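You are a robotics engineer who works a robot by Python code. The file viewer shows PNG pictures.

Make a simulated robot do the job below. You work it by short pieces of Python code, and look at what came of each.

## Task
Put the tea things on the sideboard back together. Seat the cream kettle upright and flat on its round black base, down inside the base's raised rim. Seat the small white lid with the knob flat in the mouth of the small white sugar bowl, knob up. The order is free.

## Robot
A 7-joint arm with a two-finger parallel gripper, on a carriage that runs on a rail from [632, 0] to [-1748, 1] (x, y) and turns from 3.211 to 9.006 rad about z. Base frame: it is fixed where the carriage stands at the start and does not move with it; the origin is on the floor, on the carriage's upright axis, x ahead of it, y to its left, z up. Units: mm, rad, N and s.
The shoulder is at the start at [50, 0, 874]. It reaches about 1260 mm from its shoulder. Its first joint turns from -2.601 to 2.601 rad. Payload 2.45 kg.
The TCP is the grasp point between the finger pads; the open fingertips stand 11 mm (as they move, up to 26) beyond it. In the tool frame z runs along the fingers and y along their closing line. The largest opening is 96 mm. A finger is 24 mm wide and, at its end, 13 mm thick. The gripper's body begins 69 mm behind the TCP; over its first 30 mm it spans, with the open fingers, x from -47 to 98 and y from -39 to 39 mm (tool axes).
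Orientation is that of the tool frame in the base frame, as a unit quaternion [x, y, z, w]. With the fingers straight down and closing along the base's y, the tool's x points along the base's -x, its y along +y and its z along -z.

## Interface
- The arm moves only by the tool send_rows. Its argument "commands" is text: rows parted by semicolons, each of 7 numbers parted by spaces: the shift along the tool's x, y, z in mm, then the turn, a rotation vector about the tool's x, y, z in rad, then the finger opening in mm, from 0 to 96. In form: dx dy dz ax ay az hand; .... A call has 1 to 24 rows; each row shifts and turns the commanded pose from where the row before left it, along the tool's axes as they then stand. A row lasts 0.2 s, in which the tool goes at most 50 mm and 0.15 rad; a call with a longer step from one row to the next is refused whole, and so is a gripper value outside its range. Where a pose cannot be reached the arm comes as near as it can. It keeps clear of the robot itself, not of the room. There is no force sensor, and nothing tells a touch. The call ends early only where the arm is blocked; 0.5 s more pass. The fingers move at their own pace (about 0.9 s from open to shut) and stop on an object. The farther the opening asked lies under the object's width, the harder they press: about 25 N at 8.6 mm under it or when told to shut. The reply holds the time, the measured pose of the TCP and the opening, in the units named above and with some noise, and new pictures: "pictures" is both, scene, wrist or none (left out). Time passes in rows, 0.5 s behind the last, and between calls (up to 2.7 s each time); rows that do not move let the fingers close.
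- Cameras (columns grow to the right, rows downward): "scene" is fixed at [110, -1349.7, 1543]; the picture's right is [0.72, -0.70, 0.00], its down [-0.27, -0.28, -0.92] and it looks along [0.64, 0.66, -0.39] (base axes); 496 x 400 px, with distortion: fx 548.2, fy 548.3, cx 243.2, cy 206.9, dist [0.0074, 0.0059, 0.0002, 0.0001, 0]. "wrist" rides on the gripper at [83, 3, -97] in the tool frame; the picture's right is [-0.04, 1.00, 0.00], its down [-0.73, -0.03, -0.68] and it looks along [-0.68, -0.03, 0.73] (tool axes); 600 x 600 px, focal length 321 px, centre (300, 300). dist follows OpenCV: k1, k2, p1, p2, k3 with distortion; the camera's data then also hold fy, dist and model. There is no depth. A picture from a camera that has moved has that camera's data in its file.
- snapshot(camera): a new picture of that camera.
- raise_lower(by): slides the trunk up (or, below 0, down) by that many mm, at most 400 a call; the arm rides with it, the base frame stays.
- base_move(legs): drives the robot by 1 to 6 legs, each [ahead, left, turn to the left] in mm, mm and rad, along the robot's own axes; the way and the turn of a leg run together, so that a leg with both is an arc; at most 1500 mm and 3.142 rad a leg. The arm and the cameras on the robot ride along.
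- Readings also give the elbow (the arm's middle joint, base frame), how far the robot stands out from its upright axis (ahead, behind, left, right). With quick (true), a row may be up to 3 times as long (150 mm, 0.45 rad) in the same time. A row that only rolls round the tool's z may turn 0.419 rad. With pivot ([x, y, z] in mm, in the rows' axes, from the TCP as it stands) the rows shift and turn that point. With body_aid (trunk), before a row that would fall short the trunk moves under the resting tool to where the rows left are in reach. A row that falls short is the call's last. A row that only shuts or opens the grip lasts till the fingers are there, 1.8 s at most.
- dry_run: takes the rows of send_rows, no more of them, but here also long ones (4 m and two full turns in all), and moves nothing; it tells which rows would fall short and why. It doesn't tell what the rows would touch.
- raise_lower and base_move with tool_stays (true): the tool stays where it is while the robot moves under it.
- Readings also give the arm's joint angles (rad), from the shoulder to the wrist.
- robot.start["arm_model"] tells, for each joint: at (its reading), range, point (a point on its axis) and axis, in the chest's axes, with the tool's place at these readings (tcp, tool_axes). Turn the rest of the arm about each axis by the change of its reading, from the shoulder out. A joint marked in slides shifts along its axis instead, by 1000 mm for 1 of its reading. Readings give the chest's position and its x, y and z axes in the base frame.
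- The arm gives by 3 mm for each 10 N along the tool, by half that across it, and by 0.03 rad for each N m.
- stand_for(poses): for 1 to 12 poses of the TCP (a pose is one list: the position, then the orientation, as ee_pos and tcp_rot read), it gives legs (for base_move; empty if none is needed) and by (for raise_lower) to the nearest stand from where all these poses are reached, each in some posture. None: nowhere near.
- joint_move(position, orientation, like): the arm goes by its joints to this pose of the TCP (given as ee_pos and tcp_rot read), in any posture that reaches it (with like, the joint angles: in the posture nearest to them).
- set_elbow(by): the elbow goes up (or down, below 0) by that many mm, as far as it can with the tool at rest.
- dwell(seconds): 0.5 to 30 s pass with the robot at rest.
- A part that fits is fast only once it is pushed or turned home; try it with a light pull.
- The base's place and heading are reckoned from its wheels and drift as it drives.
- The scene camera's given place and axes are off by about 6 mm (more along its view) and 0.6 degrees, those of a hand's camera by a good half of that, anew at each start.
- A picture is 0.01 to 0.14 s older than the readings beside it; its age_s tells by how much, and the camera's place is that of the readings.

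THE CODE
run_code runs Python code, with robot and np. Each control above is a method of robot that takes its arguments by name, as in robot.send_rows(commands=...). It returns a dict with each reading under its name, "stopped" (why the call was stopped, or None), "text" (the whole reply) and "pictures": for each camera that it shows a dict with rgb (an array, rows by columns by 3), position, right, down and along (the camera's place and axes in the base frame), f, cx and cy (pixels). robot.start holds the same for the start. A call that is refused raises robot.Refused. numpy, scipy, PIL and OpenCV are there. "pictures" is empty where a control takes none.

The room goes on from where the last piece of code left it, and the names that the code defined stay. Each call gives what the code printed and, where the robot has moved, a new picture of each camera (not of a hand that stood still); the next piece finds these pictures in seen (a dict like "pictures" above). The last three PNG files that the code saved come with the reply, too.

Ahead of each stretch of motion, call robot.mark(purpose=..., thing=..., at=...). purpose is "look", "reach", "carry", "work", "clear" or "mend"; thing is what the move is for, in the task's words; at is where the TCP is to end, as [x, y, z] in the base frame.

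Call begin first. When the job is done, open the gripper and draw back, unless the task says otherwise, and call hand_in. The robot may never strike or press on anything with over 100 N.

Request:
begin()

```text
The code runs in /workdir/runs/start0.
time_s: 0.0
ee_pos: [501.9, -763.3, 1078.4]
tcp_rot: [0.001, 1.0, -0.002, 0.0]
opening: 95.8
joint angles: [1.037, 2.014, 0.248, 0.274, 0.0, -2.011, -1.037]
elbow: [455.6, -685.5, 1253.6]
trunk travel left (down, up): [-379.0, 331.0]
robot x, y, heading: [-0.8, 0.5, 0.002]
stands out: [842.0, 1958.0, 298.0, 833.0]
chest position: [0.1, -0.2, 874.0]
chest axes: [[1.0, 0.0, 0.0], [0.0, 1.0, 0.0], [0.0, 0.0, 1.0]]
at 0 s; pictures: scene, wrist
```

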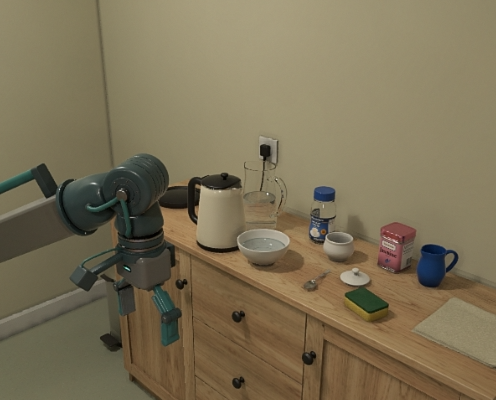

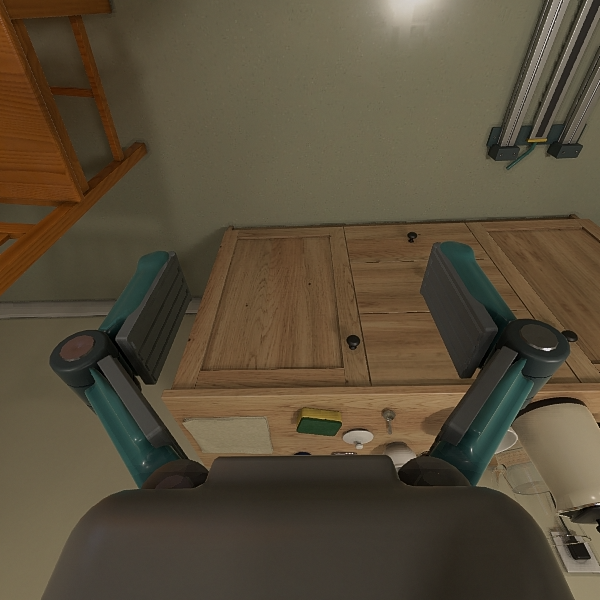

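```python
import pprint
s=robot.start
for k,v in s.items():
    if k!='pictures': print(k, v)
for c,p in s['pictures'].items():
    print(c,{k:(v if k!='rgb' else v.shape) for k,v in p.items()})
from PIL import Image
im=Image.fromarray(s['pictures']['scene']['rgb'])
im.crop((140,120,496,360)).resize((1424,960),Image.BICUBIC).save('a.png')
im=Image.fromarray(s['pictures']['wrist']['rgb'])
im.rotate(180).crop((0,0,450,300)).resize((1350,900),Image.BICUBIC).save('b.png')
```

```text
stopped None
text time_s: 0.0
ee_pos: [501.9, -763.3, 1078.4]
tcp_rot: [0.001, 1.0, -0.002, 0.0]
opening: 95.8
joint angles: [1.037, 2.014, 0.248, 0.274, 0.0, -2.011, -1.037]
elbow: [455.6, -685.5, 1253.6]
trunk travel left (down, up): [-379.0, 331.0]
robot x, y, heading: [-0.8, 0.5, 0.002]
stands out: [842.0, 1958.0, 298.0, 833.0]
chest position: [0.1, -0.2, 874.0]
chest axes: [[1.0, 0.0, 0.0], [0.0, 1.0, 0.0], [0.0, 0.0, 1.0]]
time_s 0.0
ee_pos [501.9, -763.3, 1078.4]
tcp_rot [0.001, 1.0, -0.002, 0.0]
opening 95.8
joint angles [1.037, 2.014, 0.248, 0.274, 0.0, -2.011, -1.037]
elbow [455.6, -685.5, 1253.6]
trunk travel left (down, up) [-379.0, 331.0]
robot x, y, heading [-0.8, 0.5, 0.002]
stands out [842.0, 1958.0, 298.0, 833.0]
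chest position [0.1, -0.2, 874.0]
chest axes [[1.0, 0.0, 0.0], [0.0, 1.0, 0.0], [0.0, 0.0, 1.0]]
arm_model {'at': [1.03638, 2.01411, 0.24714, 0.27384, 0.0, -2.00992, -1.03655], 'range': [[-2.56563, 2.56563], [0.66323, 2.40855], [0.0, 0.29671], [0.0, 0.29671], [-2.86234, 2.86234], [-2.00713, 2.00713], [-3.00197, 3.00197]], 'point': [[50.0, 0.0, -130.0], [50.0, 0.0, 0.0], [320.1, -456.4, 251.8], [455.3, -684.9, 377.9], [455.3, -684.9, 377.9], [501.3, -762.6, 420.8], [501.4, -762.8, 355.8]], 'axis': [[0.0, 0.0, -1.0], [-0.8606, -0.5093, 0.0], [0.46, -0.7774, 0.4289], [0.46, -0.7774, 0.4289], [0.46, -0.7774, 0.4289], [-0.8606, -0.5092, 0.0001], [0.002, -0.0036, -1.0]], 'slides': [False, False, True, True, False, False, False], 'tcp': [501.7, -763.4, 204.2], 'tool_axes': [[-1.0, 0.0, -0.002], [0.0, 1.0, -0.0036], [0.002, -0.0036, -1.0]]}
scene {'position': array([  110. , -1349.7,  1543. ]), 'right': array([ 0.7153, -0.6989,  0.    ]), 'down': array([-0.2701, -0.2765, -0.9223]), 'along': array([ 0.6445,  0.6597, -0.3865]), 'f': 548.2, 'cx': 243.2, 'cy': 206.9, 'fy': 548.3, 'dist': array([0.0074, 0.0059, 0.0002, 0.0001, 0.    ]), 'model': 'radial', 'age_s': 0.039, 'rgb': (400, 496, 3)}
wrist {'position': array([ 417. , -760.6, 1174.1]), 'right': array([ 0.0403,  0.9992, -0.0036]), 'down': array([ 0.7321, -0.0271,  0.6807]), 'along': array([ 0.68  , -0.03  , -0.7326]), 'f': 320.7, 'cx': 300.0, 'cy': 300.0, 'age_s': 0.037, 'rgb': (600, 600, 3)}
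at 0 s; pictures: a.png, b.png
```

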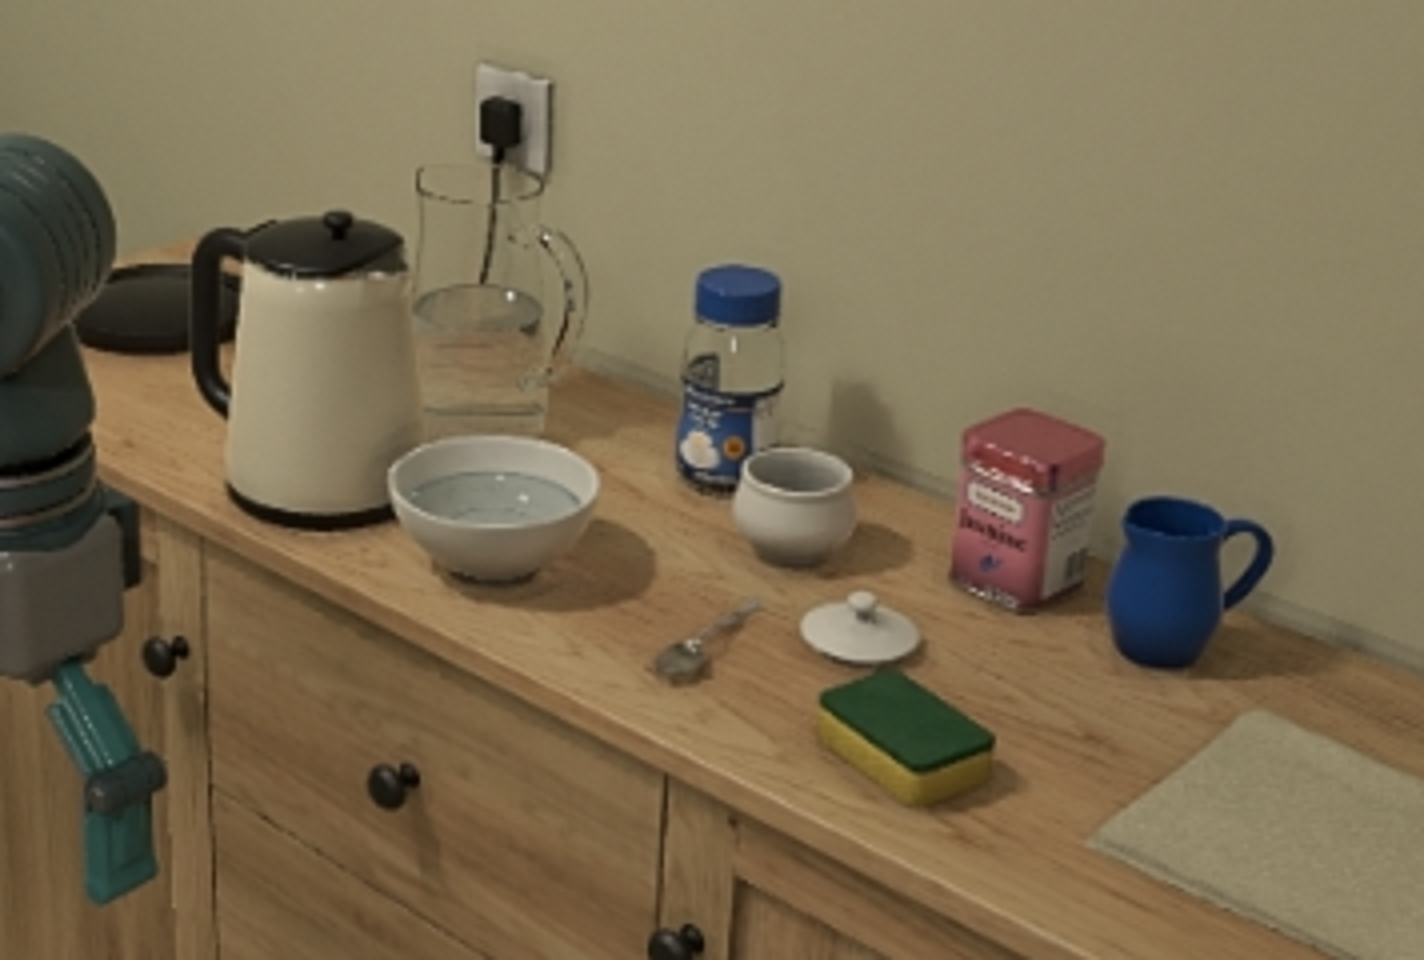

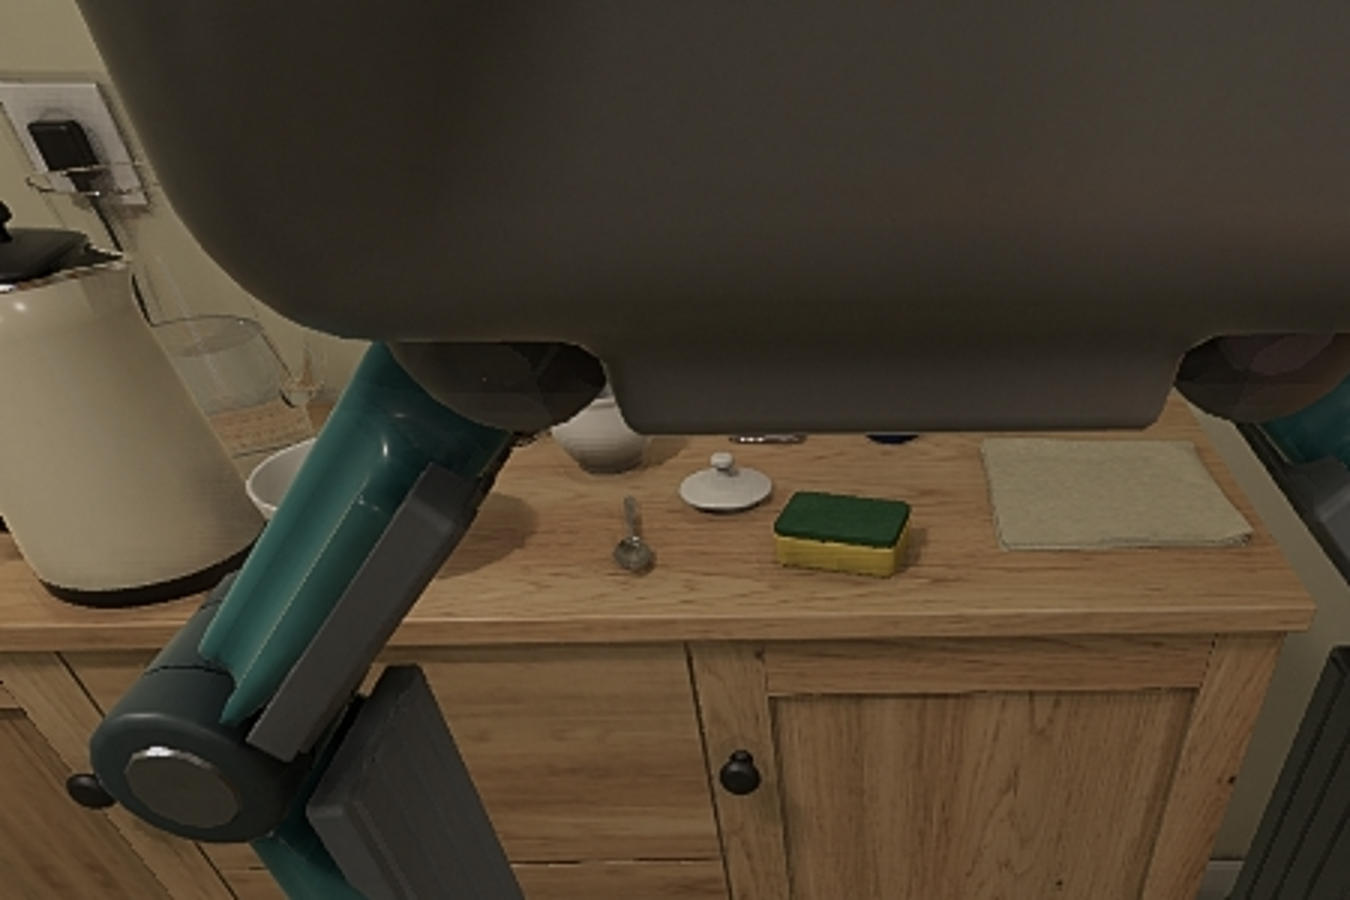

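```python
import cv2
from scipy.spatial.transform import Rotation as Rot
from scipy.optimize import least_squares
np.set_printoptions(precision=1,suppress=True,linewidth=150)
def ray(p,u,v):
    fy=p.get('fy',p['f'])
    x=(u-p['cx'])/p['f']; y=(v-p['cy'])/fy
    if 'dist' in p:
        K=np.array([[p['f'],0,p['cx']],[0,fy,p['cy']],[0,0,1]])
        x,y=cv2.undistortPoints(np.array([[[u,v]]],float),K,np.array(p['dist'],float))[0,0]
    d=p['right']*x+p['down']*y+p['along']
    return np.array(p['position'],float),d/np.linalg.norm(d)
def proj(p,X):
    X=np.atleast_2d(np.array(X,float))-p['position']
    c=np.stack([X@p['right'],X@p['down'],X@p['along']],1)
    x=c[:,0]/c[:,2];y=c[:,1]/c[:,2]
    if 'dist' in p:
        k1,k2,p1,p2,k3=p['dist'];r2=x*x+y*y
        f=1+k1*r2+k2*r2**2+k3*r2**3
        x,y=x*f+2*p1*x*y+p2*(r2+2*x*x),y*f+p1*(r2+2*y*y)+2*p2*x*y
    return np.stack([x*p['f']+p['cx'],y*p.get('fy',p['f'])+p['cy']],1)
def onz(p,u,v,z):
    o,d=ray(p,u,v);return o+d*(z-o[2])/d[2]
def tri(*obs):
    A=np.zeros((3,3));b=np.zeros(3);R=[]
    for p,u,v in obs:
        o,d=ray(p,u,v);M=np.eye(3)-np.outer(d,d);A+=M;b+=M@o;R.append((o,M))
    X=np.linalg.solve(A,b)
    return X,[round(float(np.linalg.norm(M@(X-o))),1) for o,M in R]
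S0=s['pictures']['scene'];W0=s['pictures']['wrist']
def sa(x,y): return (S0,140+(x+.5)/4-.5,120+(y+.5)/4-.5)
def wb(x,y): return (W0,599-((x+.5)/3-.5),599-((y+.5)/3-.5))
print('lid knob',tri(sa(862,602),wb(722,461)))
print('spoon bowl',tri(sa(680,662),wb(634,554)))
print('sponge top FL',tri(sa(820,701),wb(776,525)))
print('sponge top FR',tri(sa(918,771),wb(895,545)))
print('sponge top BR',tri(sa(994,741),wb(909,504)))
print('cloth FL',tri(sa(1090,843),wb(1001,548)))
print('cloth BL',tri(sa(1255,712),wb(981,440)))
print('knob',tri(sa(670,945),wb(738,775)))
print('kettle knob',tri(sa(338,219),wb(0,215)))
print('plug',tri(sa(500,122),wb(58,143)))
```

```text
lid knob (array([1194.5, -655.6,  845.2]), [5.7, 5.7])
spoon bowl (array([1078.7, -599.8,  826.4]), [7.0, 7.0])
sponge top FL (array([1082.8, -704. ,  843.4]), [8.1, 8.1])
sponge top FR (array([1063. , -787.5,  839.4]), [5.5, 5.5])
sponge top BR (array([1120.9, -800.8,  841. ]), [6.7, 6.7])
cloth FL (array([1114. , -871.6,  808.7]), [6.3, 6.3])
cloth BL (array([1303.5, -875. ,  814.3]), [6.7, 6.7])
knob (array([1008.6, -660.5,  676.7]), [5.9, 5.9])
kettle knob (array([1068.8, -294.3, 1041.8]), [1.2, 1.2])
plug (array([1369.2, -157.7, 1022.4]), [4.2, 4.2])
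at 0 s; pictures: none, as the robot has not moved
```

```python
for n,(x,y,z) in dict(sugar_foot=(795,548,810),sugar_rim=(797,469,875),bowl_foot=(490,565,810),bowl_rim=(493,480,880),kettle_foot=(322,490,812),base=(165,305,830),base_L=(72,315,830),base_far=(160,265,830),base_near=(160,352,812),jug=(480,420,810),jar=(730,475,810),tin=(1020,580,810),milk=(1165,650,810),edge1=(95,462,810),edge2=(1070,958,810),back1=(580,360,810),back2=(1420,680,810),leftedge=(150,250,810)).items():
    print(n,onz(*sa(x,y),z))
ims=[robot.snapshot(camera='scene')['pictures']['scene']['rgb'].astype(float) for i in range(8)]
S0avg=np.mean(ims,0).astype(np.uint8)
Image.fromarray(S0avg).crop((140,150,300,270)).resize((1280,960),Image.BICUBIC).save('a.png')
Image.fromarray(S0avg).crop((300,210,420,310)).resize((1200,1000),Image.BICUBIC).save('b.png')
Image.fromarray(S0avg).resize((1488,1200),Image.BICUBIC).save('c.png')
```

```text
sugar_foot [1270.3 -549.3  810. ]
sugar_rim [1263.7 -550.6  875. ]
bowl_foot [1096.9 -415.4  810. ]
bowl_rim [1092.1 -421.6  880. ]
kettle_foot [1089.1 -248.7  812. ]
base [1211.8   93.4  830. ]
base_L [1138.9  131.4  830. ]
base_far [1271.3  176.   830. ]
base_near [1168.1   46.2  812. ]
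jug [1267.1 -240.8  810. ]
jar [1331.  -443.5  810. ]
tin [1343.3 -686.1  810. ]
milk [1327.8 -802.5  810. ]
edge1 [999.2 -87.6 810. ]
edge2 [1004.  -922.3  810. ]
back1 [1416.8 -214.8  810. ]
back2 [1409.3 -933.5  810. ]
leftedge [1322.7  258.2  810. ]
at 0 s; pictures: a.png, b.png, c.png
```

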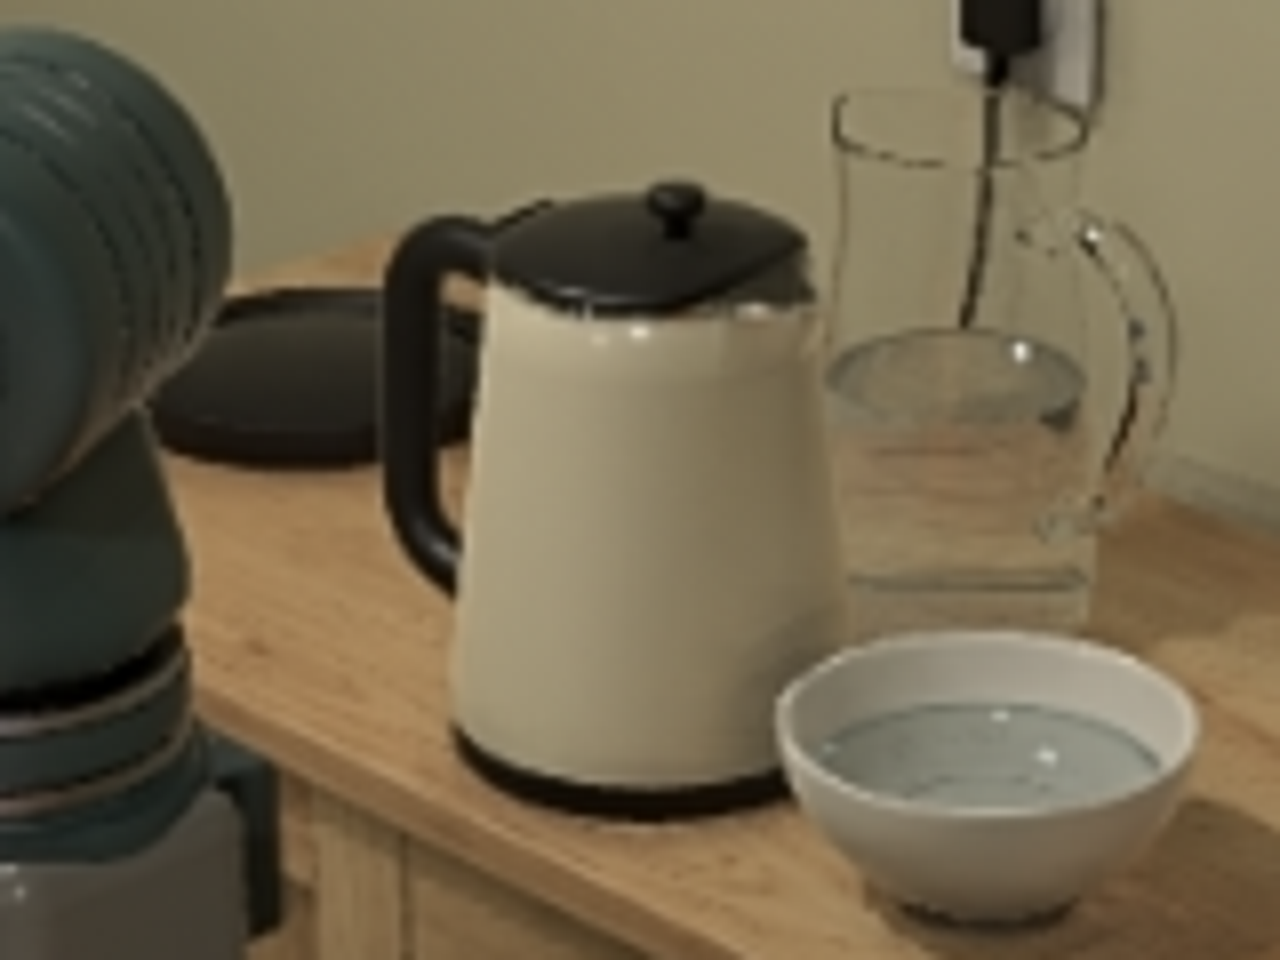

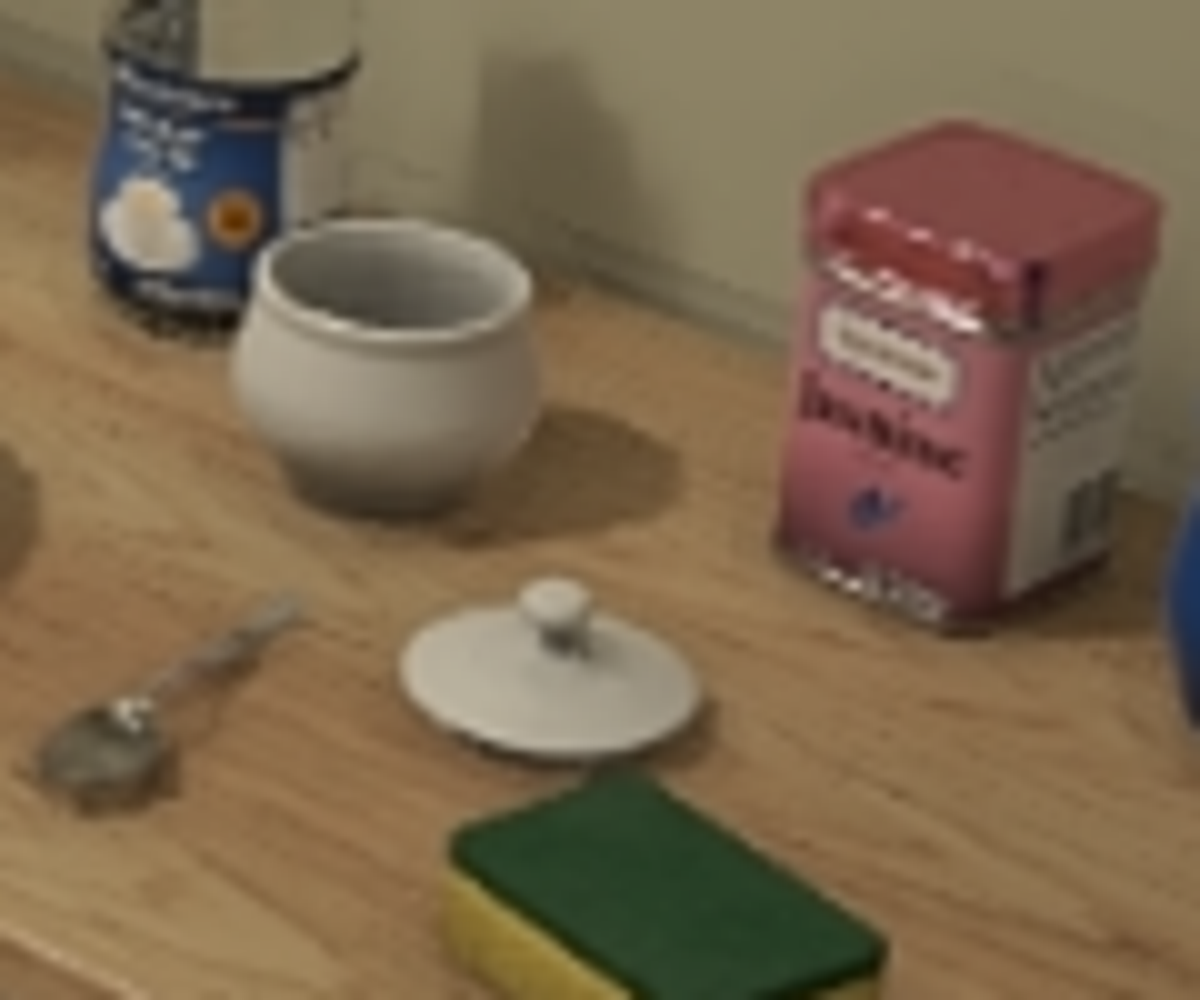

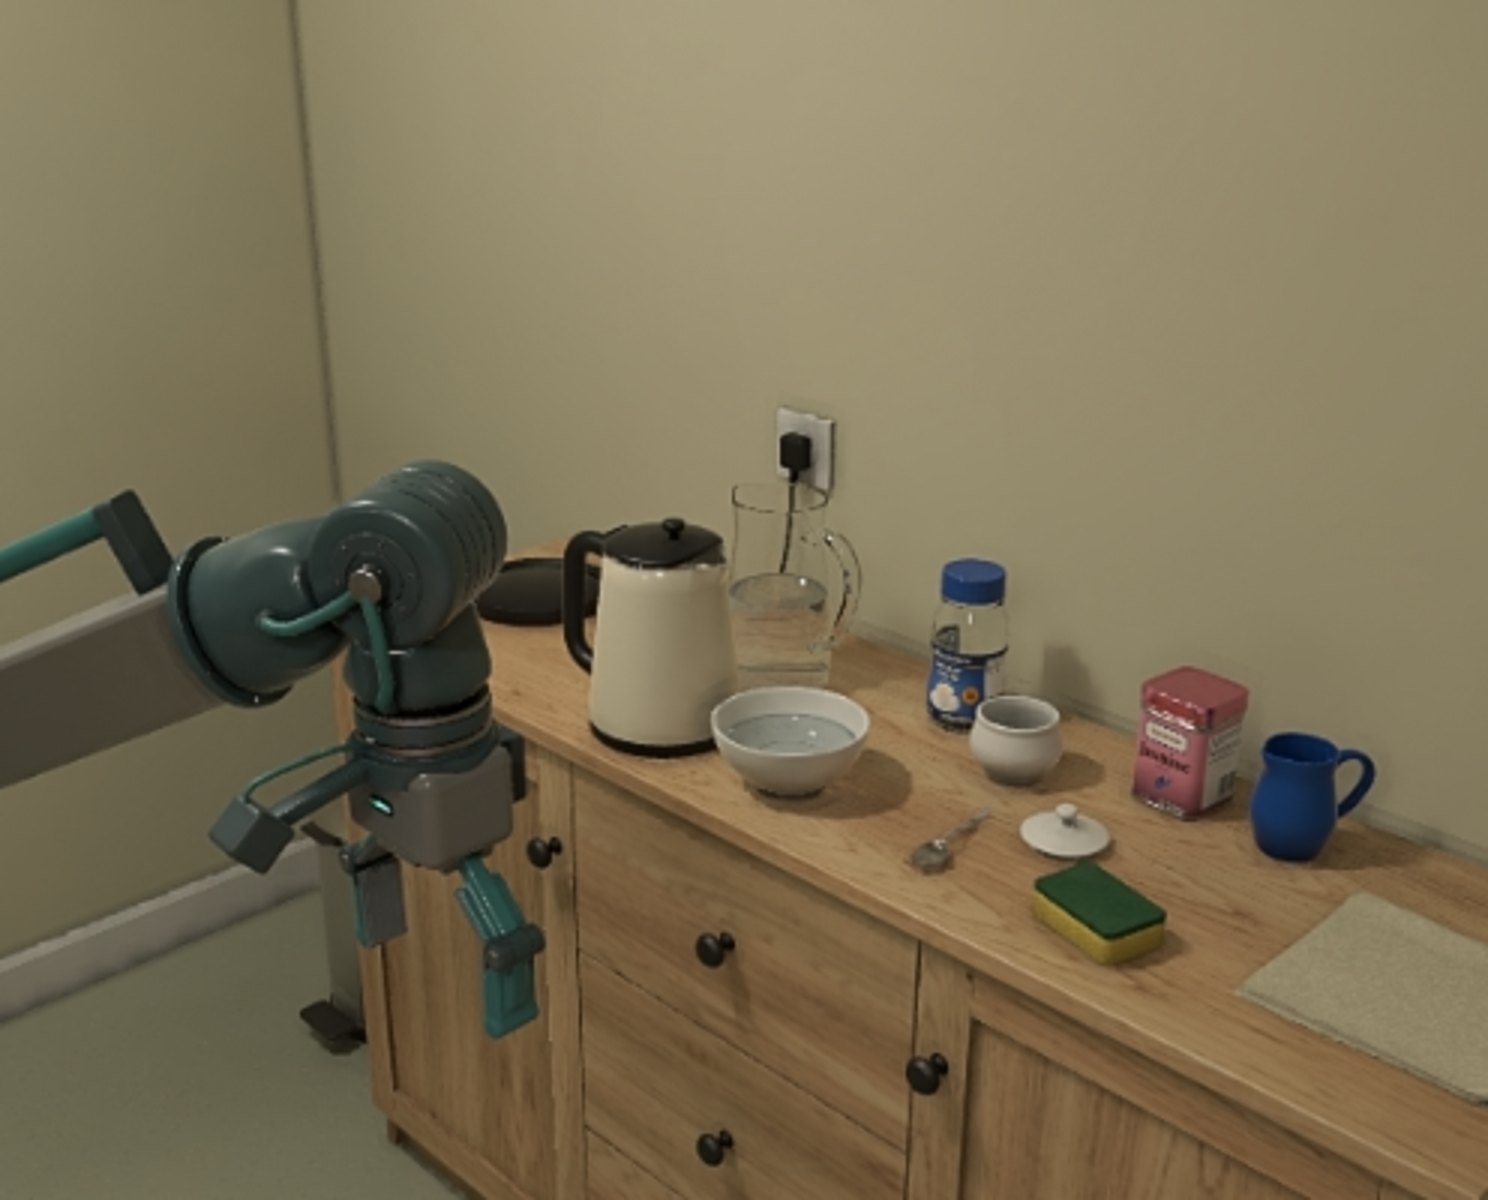

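```python
Rdown=Rot.from_quat([0,1,0,0])
def Rz(a): return Rot.from_euler('z',a,degrees=True)
q=lambda R: list(map(float,R.as_quat()))
poses=[[1194,-655,860]+q(Rdown),[1194,-655,1000]+q(Rdown),[1267,-550,930]+q(Rdown),[1267,-550,1000]+q(Rdown),
[1070,-160,975]+q(Rz(-90)*Rdown),[1070,-160,1080]+q(Rz(-90)*Rdown),[1200,200,1080]+q(Rz(-90)*Rdown),[1200,200,990]+q(Rz(-90)*Rdown)]
r=robot.stand_for(poses=poses);print(r['text'])
print((Rz(-90)*Rdown).as_matrix())
```

```text
legs: [[525.8, -0.4, 0.0]]
by: 200.0
[[-0.  1.  0.]
 [ 1.  0.  0.]
 [ 0.  0. -1.]]
at 0 s; pictures: scene, wrist
```

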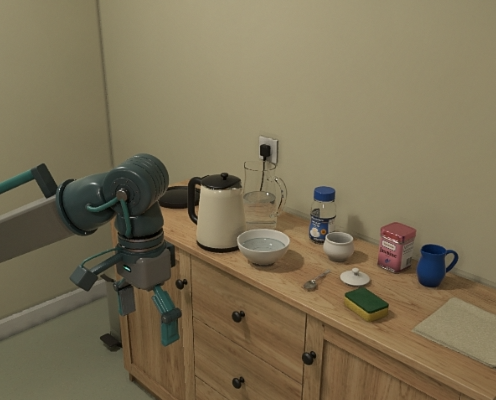

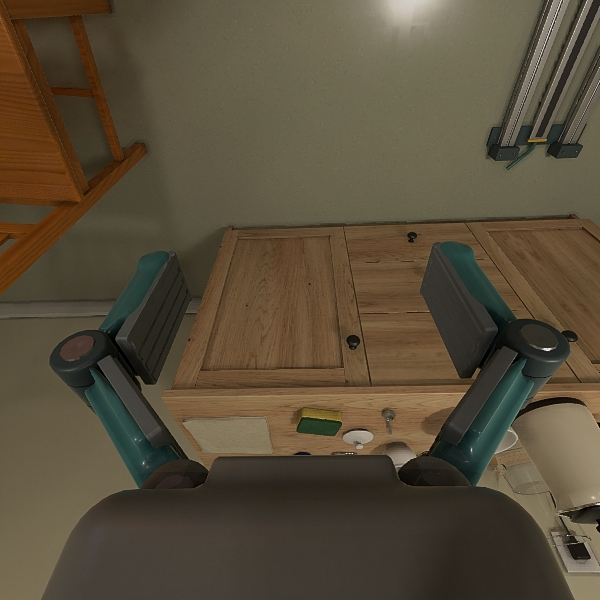

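```python
robot.mark(purpose='reach',thing='small white lid',at=[962,-763,1078])
r=robot.raise_lower(by=280,tool_stays=True);print(r['text'])
r=robot.base_move(legs=[[460,0,0]]);print(r['text'])
```

```text
time_s: 4.7
ee_pos: [501.7, -763.4, 1078.3]
tcp_rot: [0.001, 1.0, -0.002, 0.0]
opening: 95.8
joint angles: [1.037, 1.73, 0.206, 0.232, 0.0, -1.726, -1.037]
elbow: [450.9, -680.0, 1277.6]
trunk travel left (down, up): [-659.0, 51.0]
robot x, y, heading: [-0.8, 0.5, 0.002]
stands out: [842.0, 1958.0, 298.0, 833.0]
chest position: [-0.8, -0.7, 1151.6]
chest axes: [[1.0, 0.0, 0.0], [0.0, 1.0, 0.0], [0.0, 0.0, 1.0]]
time_s: 7.5
ee_pos: [957.4, -766.3, 1078.4]
tcp_rot: [0.002, 1.0, -0.002, 0.001]
opening: 95.8
joint angles: [1.037, 1.731, 0.206, 0.232, 0.0, -1.726, -1.037]
elbow: [907.8, -678.5, 1280.6]
trunk travel left (down, up): [-657.0, 53.0]
robot x, y, heading: [458.7, -3.4, -0.0]
stands out: [552.0, 2418.0, 298.0, 833.0]
chest position: [459.7, -0.0, 1151.5]
chest axes: [[1.0, -0.003, 0.0003], [0.003, 1.0, 0.0], [-0.0003, 0.0, 1.0]]
at 8 s; pictures: scene, wrist
```

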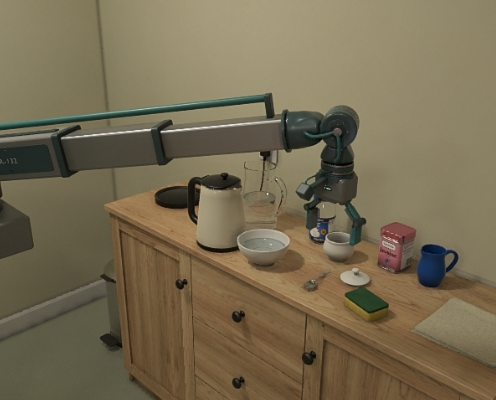

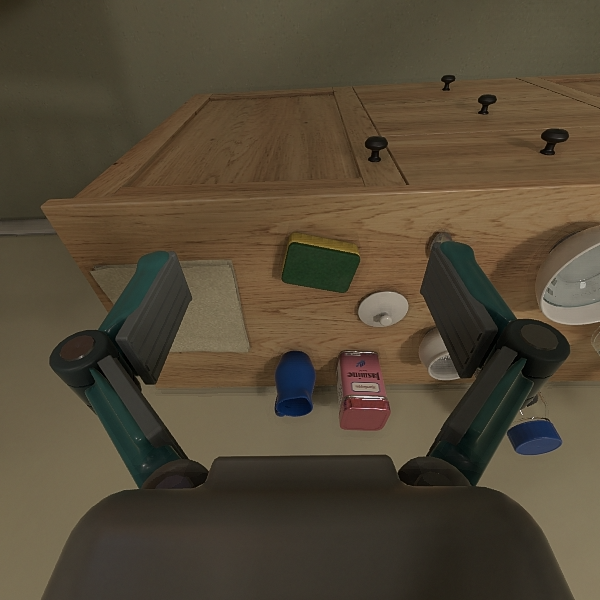

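```python
def snap(cam,n=4):
    rs=[robot.snapshot(camera=cam) for i in range(n)]
    p=dict(rs[-1]['pictures'][cam])
    p['rgb']=np.mean([x['pictures'][cam]['rgb'].astype(float) for x in rs],0).round().astype(np.uint8)
    for k in ('position','right','down','along'):
        p[k]=np.mean([x['pictures'][cam][k] for x in rs],0)
    if 'ee_pos' in rs[-1]:
        p['ee']=np.mean([x['ee_pos'] for x in rs],0); p['R']=Rot.from_quat([x['tcp_rot'] for x in rs]).mean()
    p['text']=rs[-1]['text']
    return p
from PIL import ImageDraw
def crop(p,box,k,name,pts=None,gain=1.0,grid=10):
    a=np.clip(255*(p['rgb']/255.)**(1/gain),0,255).astype(np.uint8)
    im=Image.fromarray(a).crop(box).resize(((box[2]-box[0])*k,(box[3]-box[1])*k),Image.BICUBIC)
    d=ImageDraw.Draw(im)
    if grid:
        for u in range((box[0]//grid+1)*grid,box[2],grid):
            x=(u-box[0]+.5)*k; d.line([(x,0),(x,8)],fill='yellow'); d.text((x+2,8),str(u),fill='yellow')
        for v in range((box[1]//grid+1)*grid,box[3],grid):
            y=(v-box[1]+.5)*k; d.line([(0,y),(8,y)],fill='yellow'); d.text((10,y-5),str(v),fill='yellow')
    if pts is not None:
        for u,v in pts:
            x=(u-box[0]+.5)*k;y=(v-box[1]+.5)*k; d.ellipse([x-1.2,y-1.2,x+1.2,y+1.2],fill='red')
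    im.save(name)
W1=snap('wrist');S1=snap('scene',6);print(W1['text']);print({k:v for k,v in W1.items() if k not in('rgb','text')})
crop(W1,(270,220,480,400),6,'a.png')
crop(S1,(95,160,255,270),8,'b.png',gain=1.4)
crop(S1,(280,160,400,300),8,'c.png',gain=1.3)
```

```text
taken
{'position': array([ 875.5, -761.3, 1175.4]), 'right': array([ 0.,  1., -0.]), 'down': array([ 0.7, -0. ,  0.7]), 'along': array([ 0.7, -0. , -0.7]), 'f': 320.7, 'cx': 300.0, 'cy': 300.0, 'age_s': 0.042}
at 8 s; pictures: a.png, b.png, c.png
```

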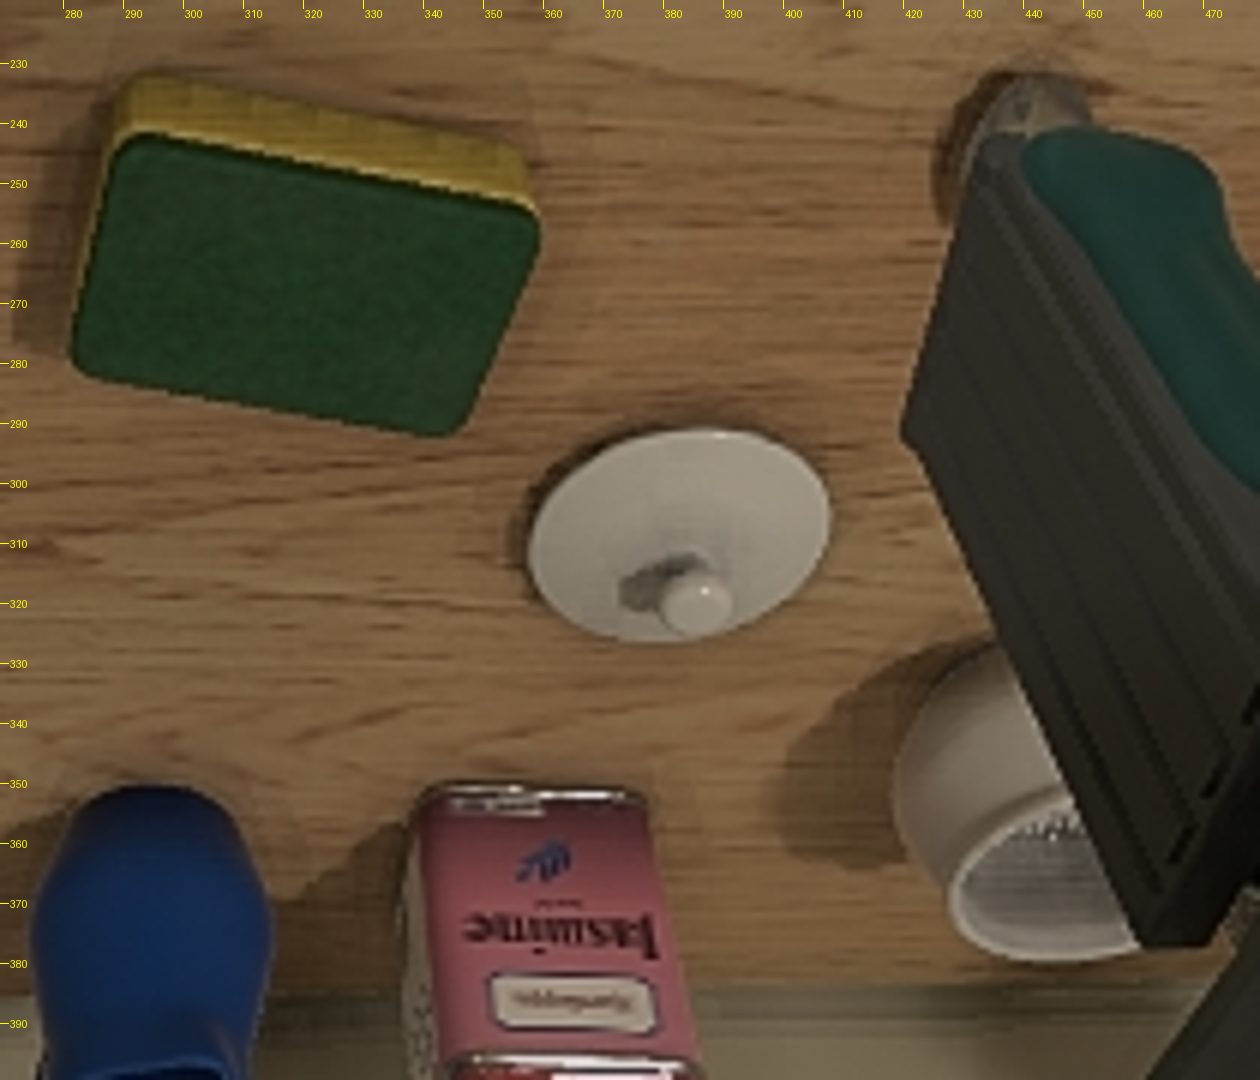

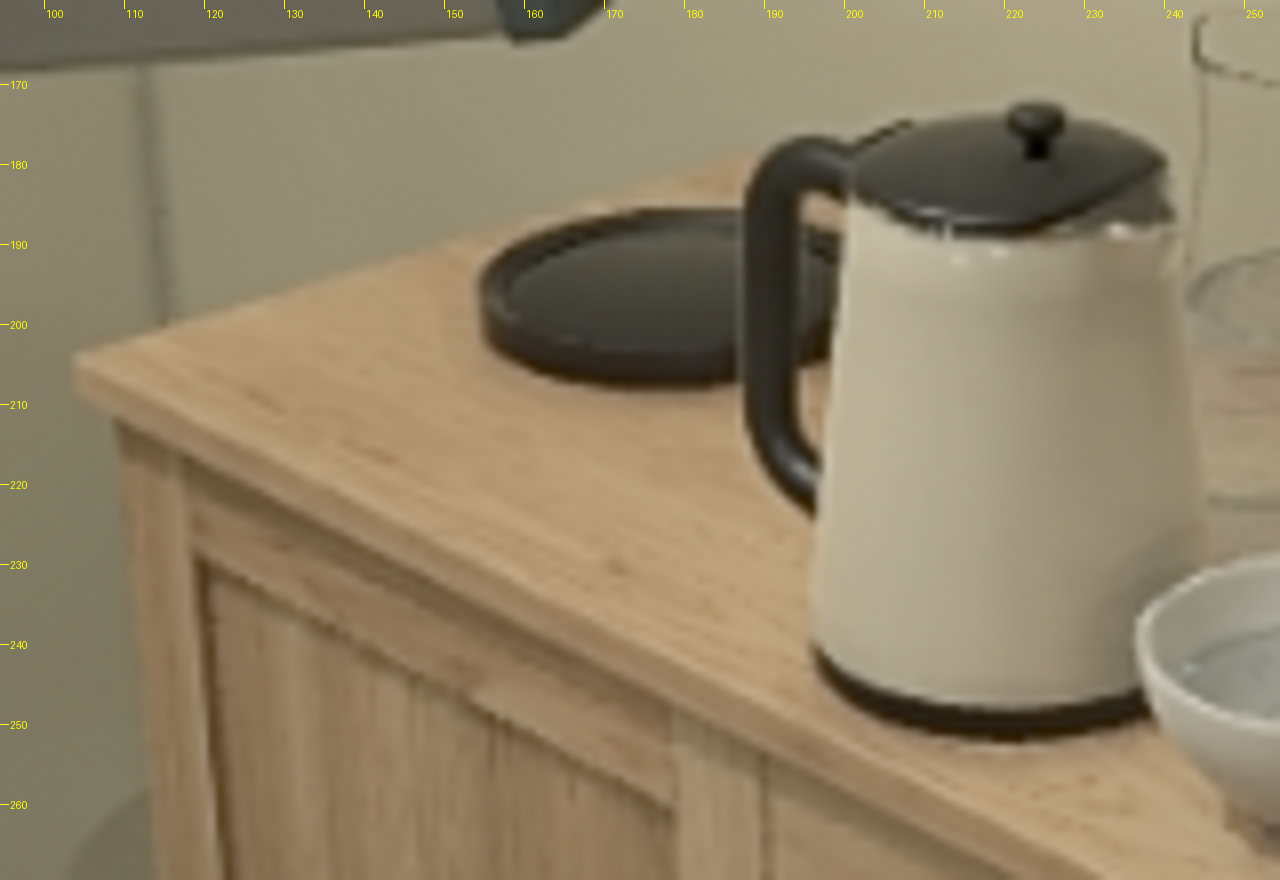

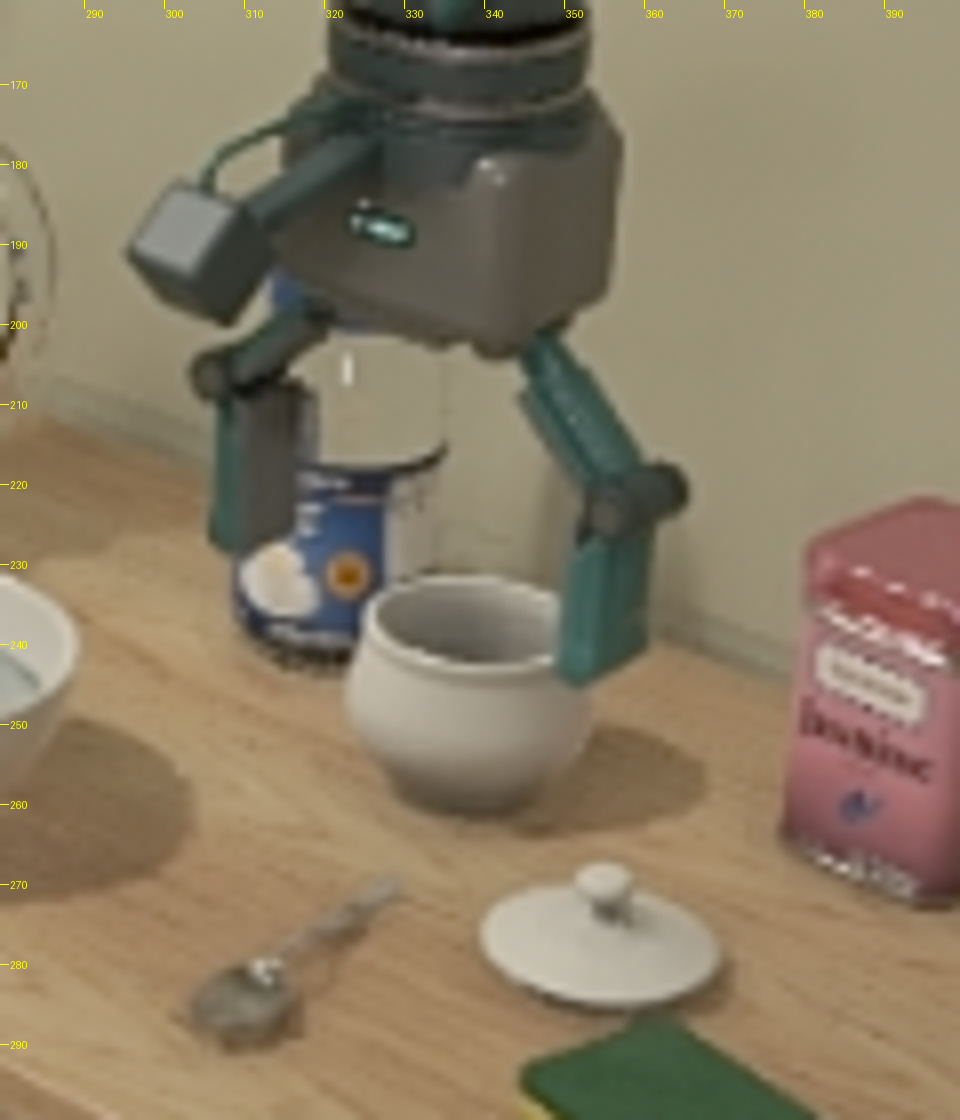

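```python
k0=wb(722,461);k1=(W1,385.6,320.2);ks=(S1,354.9,270.0)
print(tri(k0,k1),tri(k1,ks),tri(k0,k1,ks))
print('cloth',tri(wb(1001,548),(W1,232,261)),tri(sa(1090,843),(W1,232,261)))
print('clothB',tri(wb(981,440),(W1,249,351)),tri(sa(1255,712),(W1,249,351)))
CUR={}
def upd(r):
    CUR['p']=np.array(r['ee_pos'],float);CUR['R']=Rot.from_quat(r['tcp_rot']);CUR['o']=r['opening'];CUR['r']=r
upd(r)
CMD={'p':CUR['p'].copy(),'R':CUR['R'],'o':96.}
from scipy.spatial.transform import Slerp
from scipy.interpolate import CubicSpline,PchipInterpolator
def rows_from(path,p0=None,R0=None):
    p=CMD['p'] if p0 is None else p0;R=CMD['R'] if R0 is None else R0;out=[]
    for P,Q,o in path:
        d=R.inv().apply(np.array(P)-p);a=(R.inv()*Q).as_rotvec()
        out.append('%.2f %.2f %.2f %.5f %.5f %.5f %.1f'%(*d,*a,o));p=np.array(P,float);R=Q
    return ';'.join(out)
def plan(wps,step=40,astep=0.12,nmin=2,ease=True):
    # wps: list of (p,R,o); smooth path through them from the commanded pose
    W=[(CMD['p'],CMD['R'],CMD['o'])]+[(np.array(p,float),R,o) for p,R,o in wps]
    t=[0]
    for a,b in zip(W[:-1],W[1:]):
        t.append(t[-1]+max(np.linalg.norm(b[0]-a[0])/step,(a[1].inv()*b[1]).magnitude()/astep,1e-3))
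    t=np.array(t);P=PchipInterpolator(t,np.array([w[0] for w in W]));SL=Slerp(t,Rot.concatenate([w[1] for w in W]))
    n=max(nmin,int(np.ceil(t[-1]+(1.2 if ease else 0))))
    while True:
        w=np.ones(n)
        if ease and n>=3: w[0]=.5;w[-1]=.35
        if ease and n>=5: w[-2]=.75
        u=np.minimum(np.cumsum(w)/w.sum()*t[-1],t[-1])
        path=[(P(x),SL(x),float(np.interp(x,t,[k[2] for k in W]))) for x in u]
        pp=[W[0]]+path
        if max(np.linalg.norm(b[0]-a[0]) for a,b in zip(pp[:-1],pp[1:]))<49 and max((a[1].inv()*b[1]).magnitude() for a,b in zip(pp[:-1],pp[1:]))<.147: return path
        n+=1
def run(path,**kw):
    r=robot.send_rows(commands=rows_from(path),**kw);upd(r)
    CMD['p'],CMD['R'],CMD['o']=np.array(path[-1][0],float),path[-1][1],path[-1][2]
    print('stopped',r['stopped'],'| pos',CUR['p'],'err',CUR['p']-CMD['p'],'rot err mrad',(CUR['R']*CMD['R'].inv()).as_rotvec()*1000,'open',r['opening'],'joints',r['joint angles'],'t',r['time_s'],'chest',r['chest position'])
    return r
def dry(path): print(len(path),robot.dry_run(commands=rows_from(path))['text'])
path=plan([([1150,-655,965],Rdown,60)]);dry(path)
```

```text
(array([1241. , -646.3,  831.8]), [0.8, 0.8]) (array([1237.3, -638.9,  822.4]), [11.1, 11.1]) (array([1221.3, -647.8,  836.8]), [3.3, 10.2, 13.1])
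cloth (array([1142.5, -872.7,  800.6]), [1.1, 1.1]) (array([1137.3, -867.9,  793.9]), [9.0, 9.0])
clothB (array([1342.1, -876.9,  805.6]), [0.2, 0.2]) (array([1326.2, -872. ,  805. ]), [10.6, 10.6])
8 every row is in reach
at 8 s; pictures: scene, wrist
```

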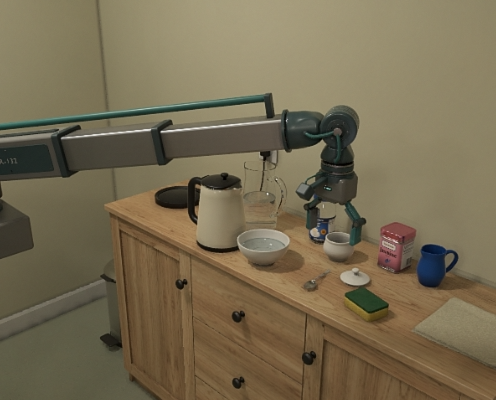

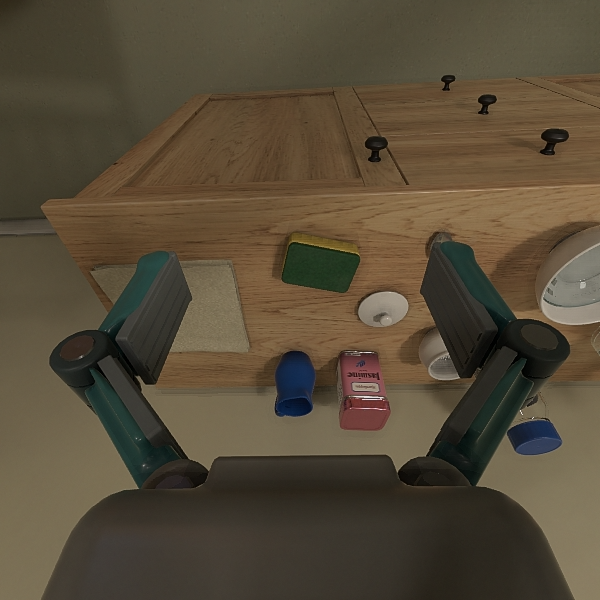

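```python
robot.mark(purpose='reach',thing='small white lid',at=[1210,-648,945])
r=run(plan([([1210,-648,945],Rdown,42)]))
W2=snap('wrist');S2=snap('scene',6)
crop(W2,(220,160,520,400),4,'a.png',grid=20)
```

```text
stopped None | pos [1211.1 -646.4  945.2] err [1.1 1.6 0.2] rot err mrad [ 2. -0. -4.] open 42.2 joints [0.742, 1.581, 0.236, 0.26, 0.0, -1.583, -0.74] t 9.8 chest [460.0, -0.6, 1151.6]
at 10 s; pictures: scene, wrist, a.png
```

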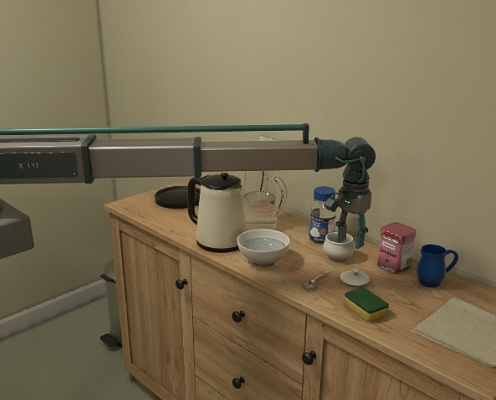

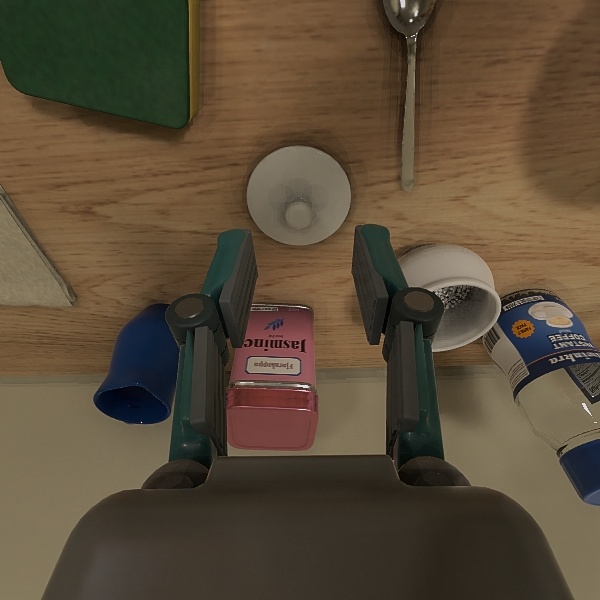

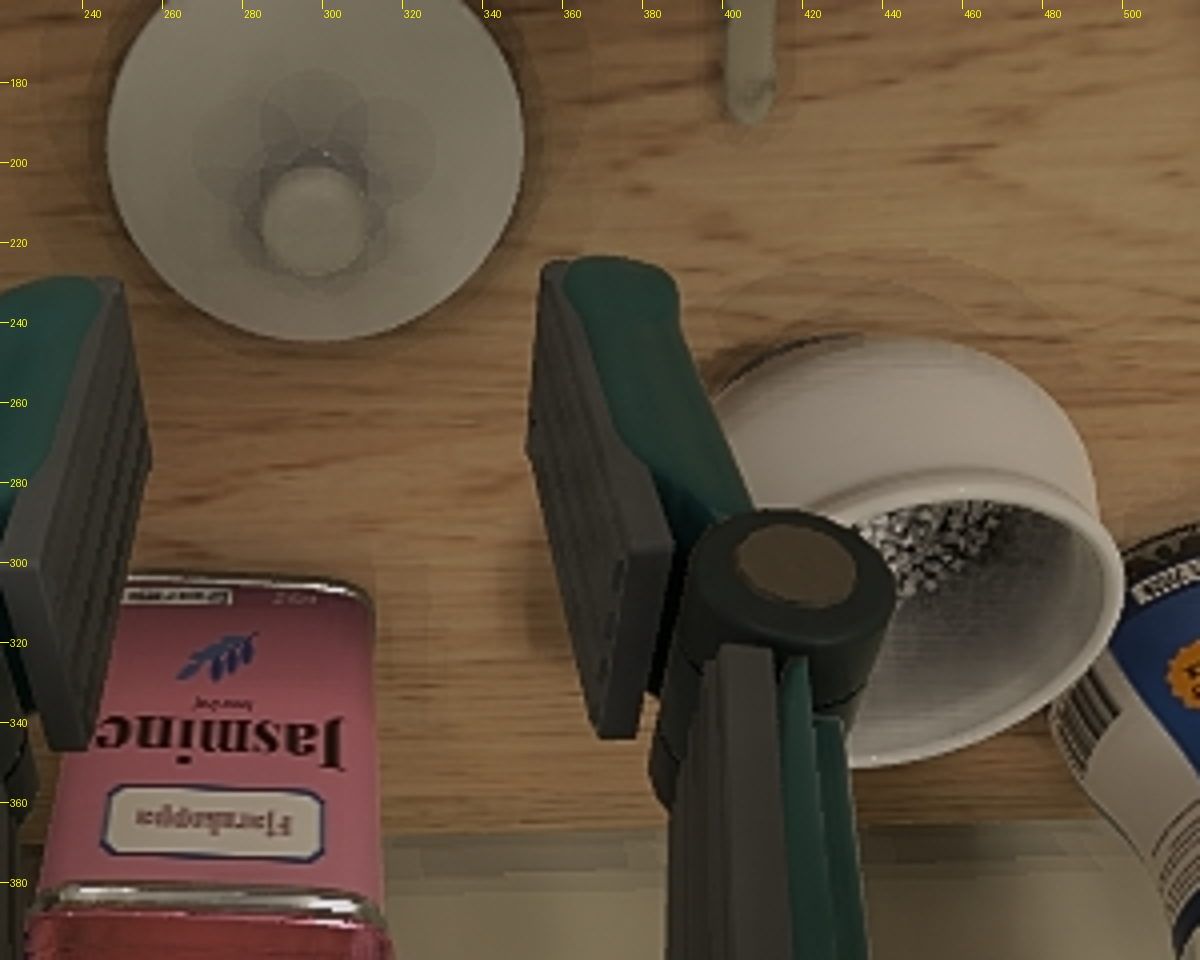

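```python
k2=(W2,298,214.5)
print(tri(k1,k2),tri(k0,k1,k2))
print('cloth BL',tri((W1,249,351),(W2,75,305)))
print('spoon end',tri(wb(630,497),(W2,407,190)))
print('knob r',13.5/321*np.linalg.norm(tri(k1,k2)[0]-W2['position'])*(ray(W2,298,214.5)[1]@W2['along']))
crop(W2,(230,130,370,260),8,'a.png',gain=1.3)
crop(W2,(390,230,520,365),8,'b.png',gain=1.2)
crop(W0,(330,415,430,475),12,'c.png',gain=1.2)
```

```text
(array([1231. , -649.6,  842.2]), [0.9, 0.9]) (array([1235.3, -648.5,  835.4]), [1.5, 2.1, 2.0])
cloth BL (array([1333.5, -874.6,  812.7]), [0.3, 0.3])
spoon end (array([1234.4, -566.8,  804.9]), [0.7, 0.7])
knob r 9.134221682120122
at 10 s; pictures: a.png, b.png, c.png
```

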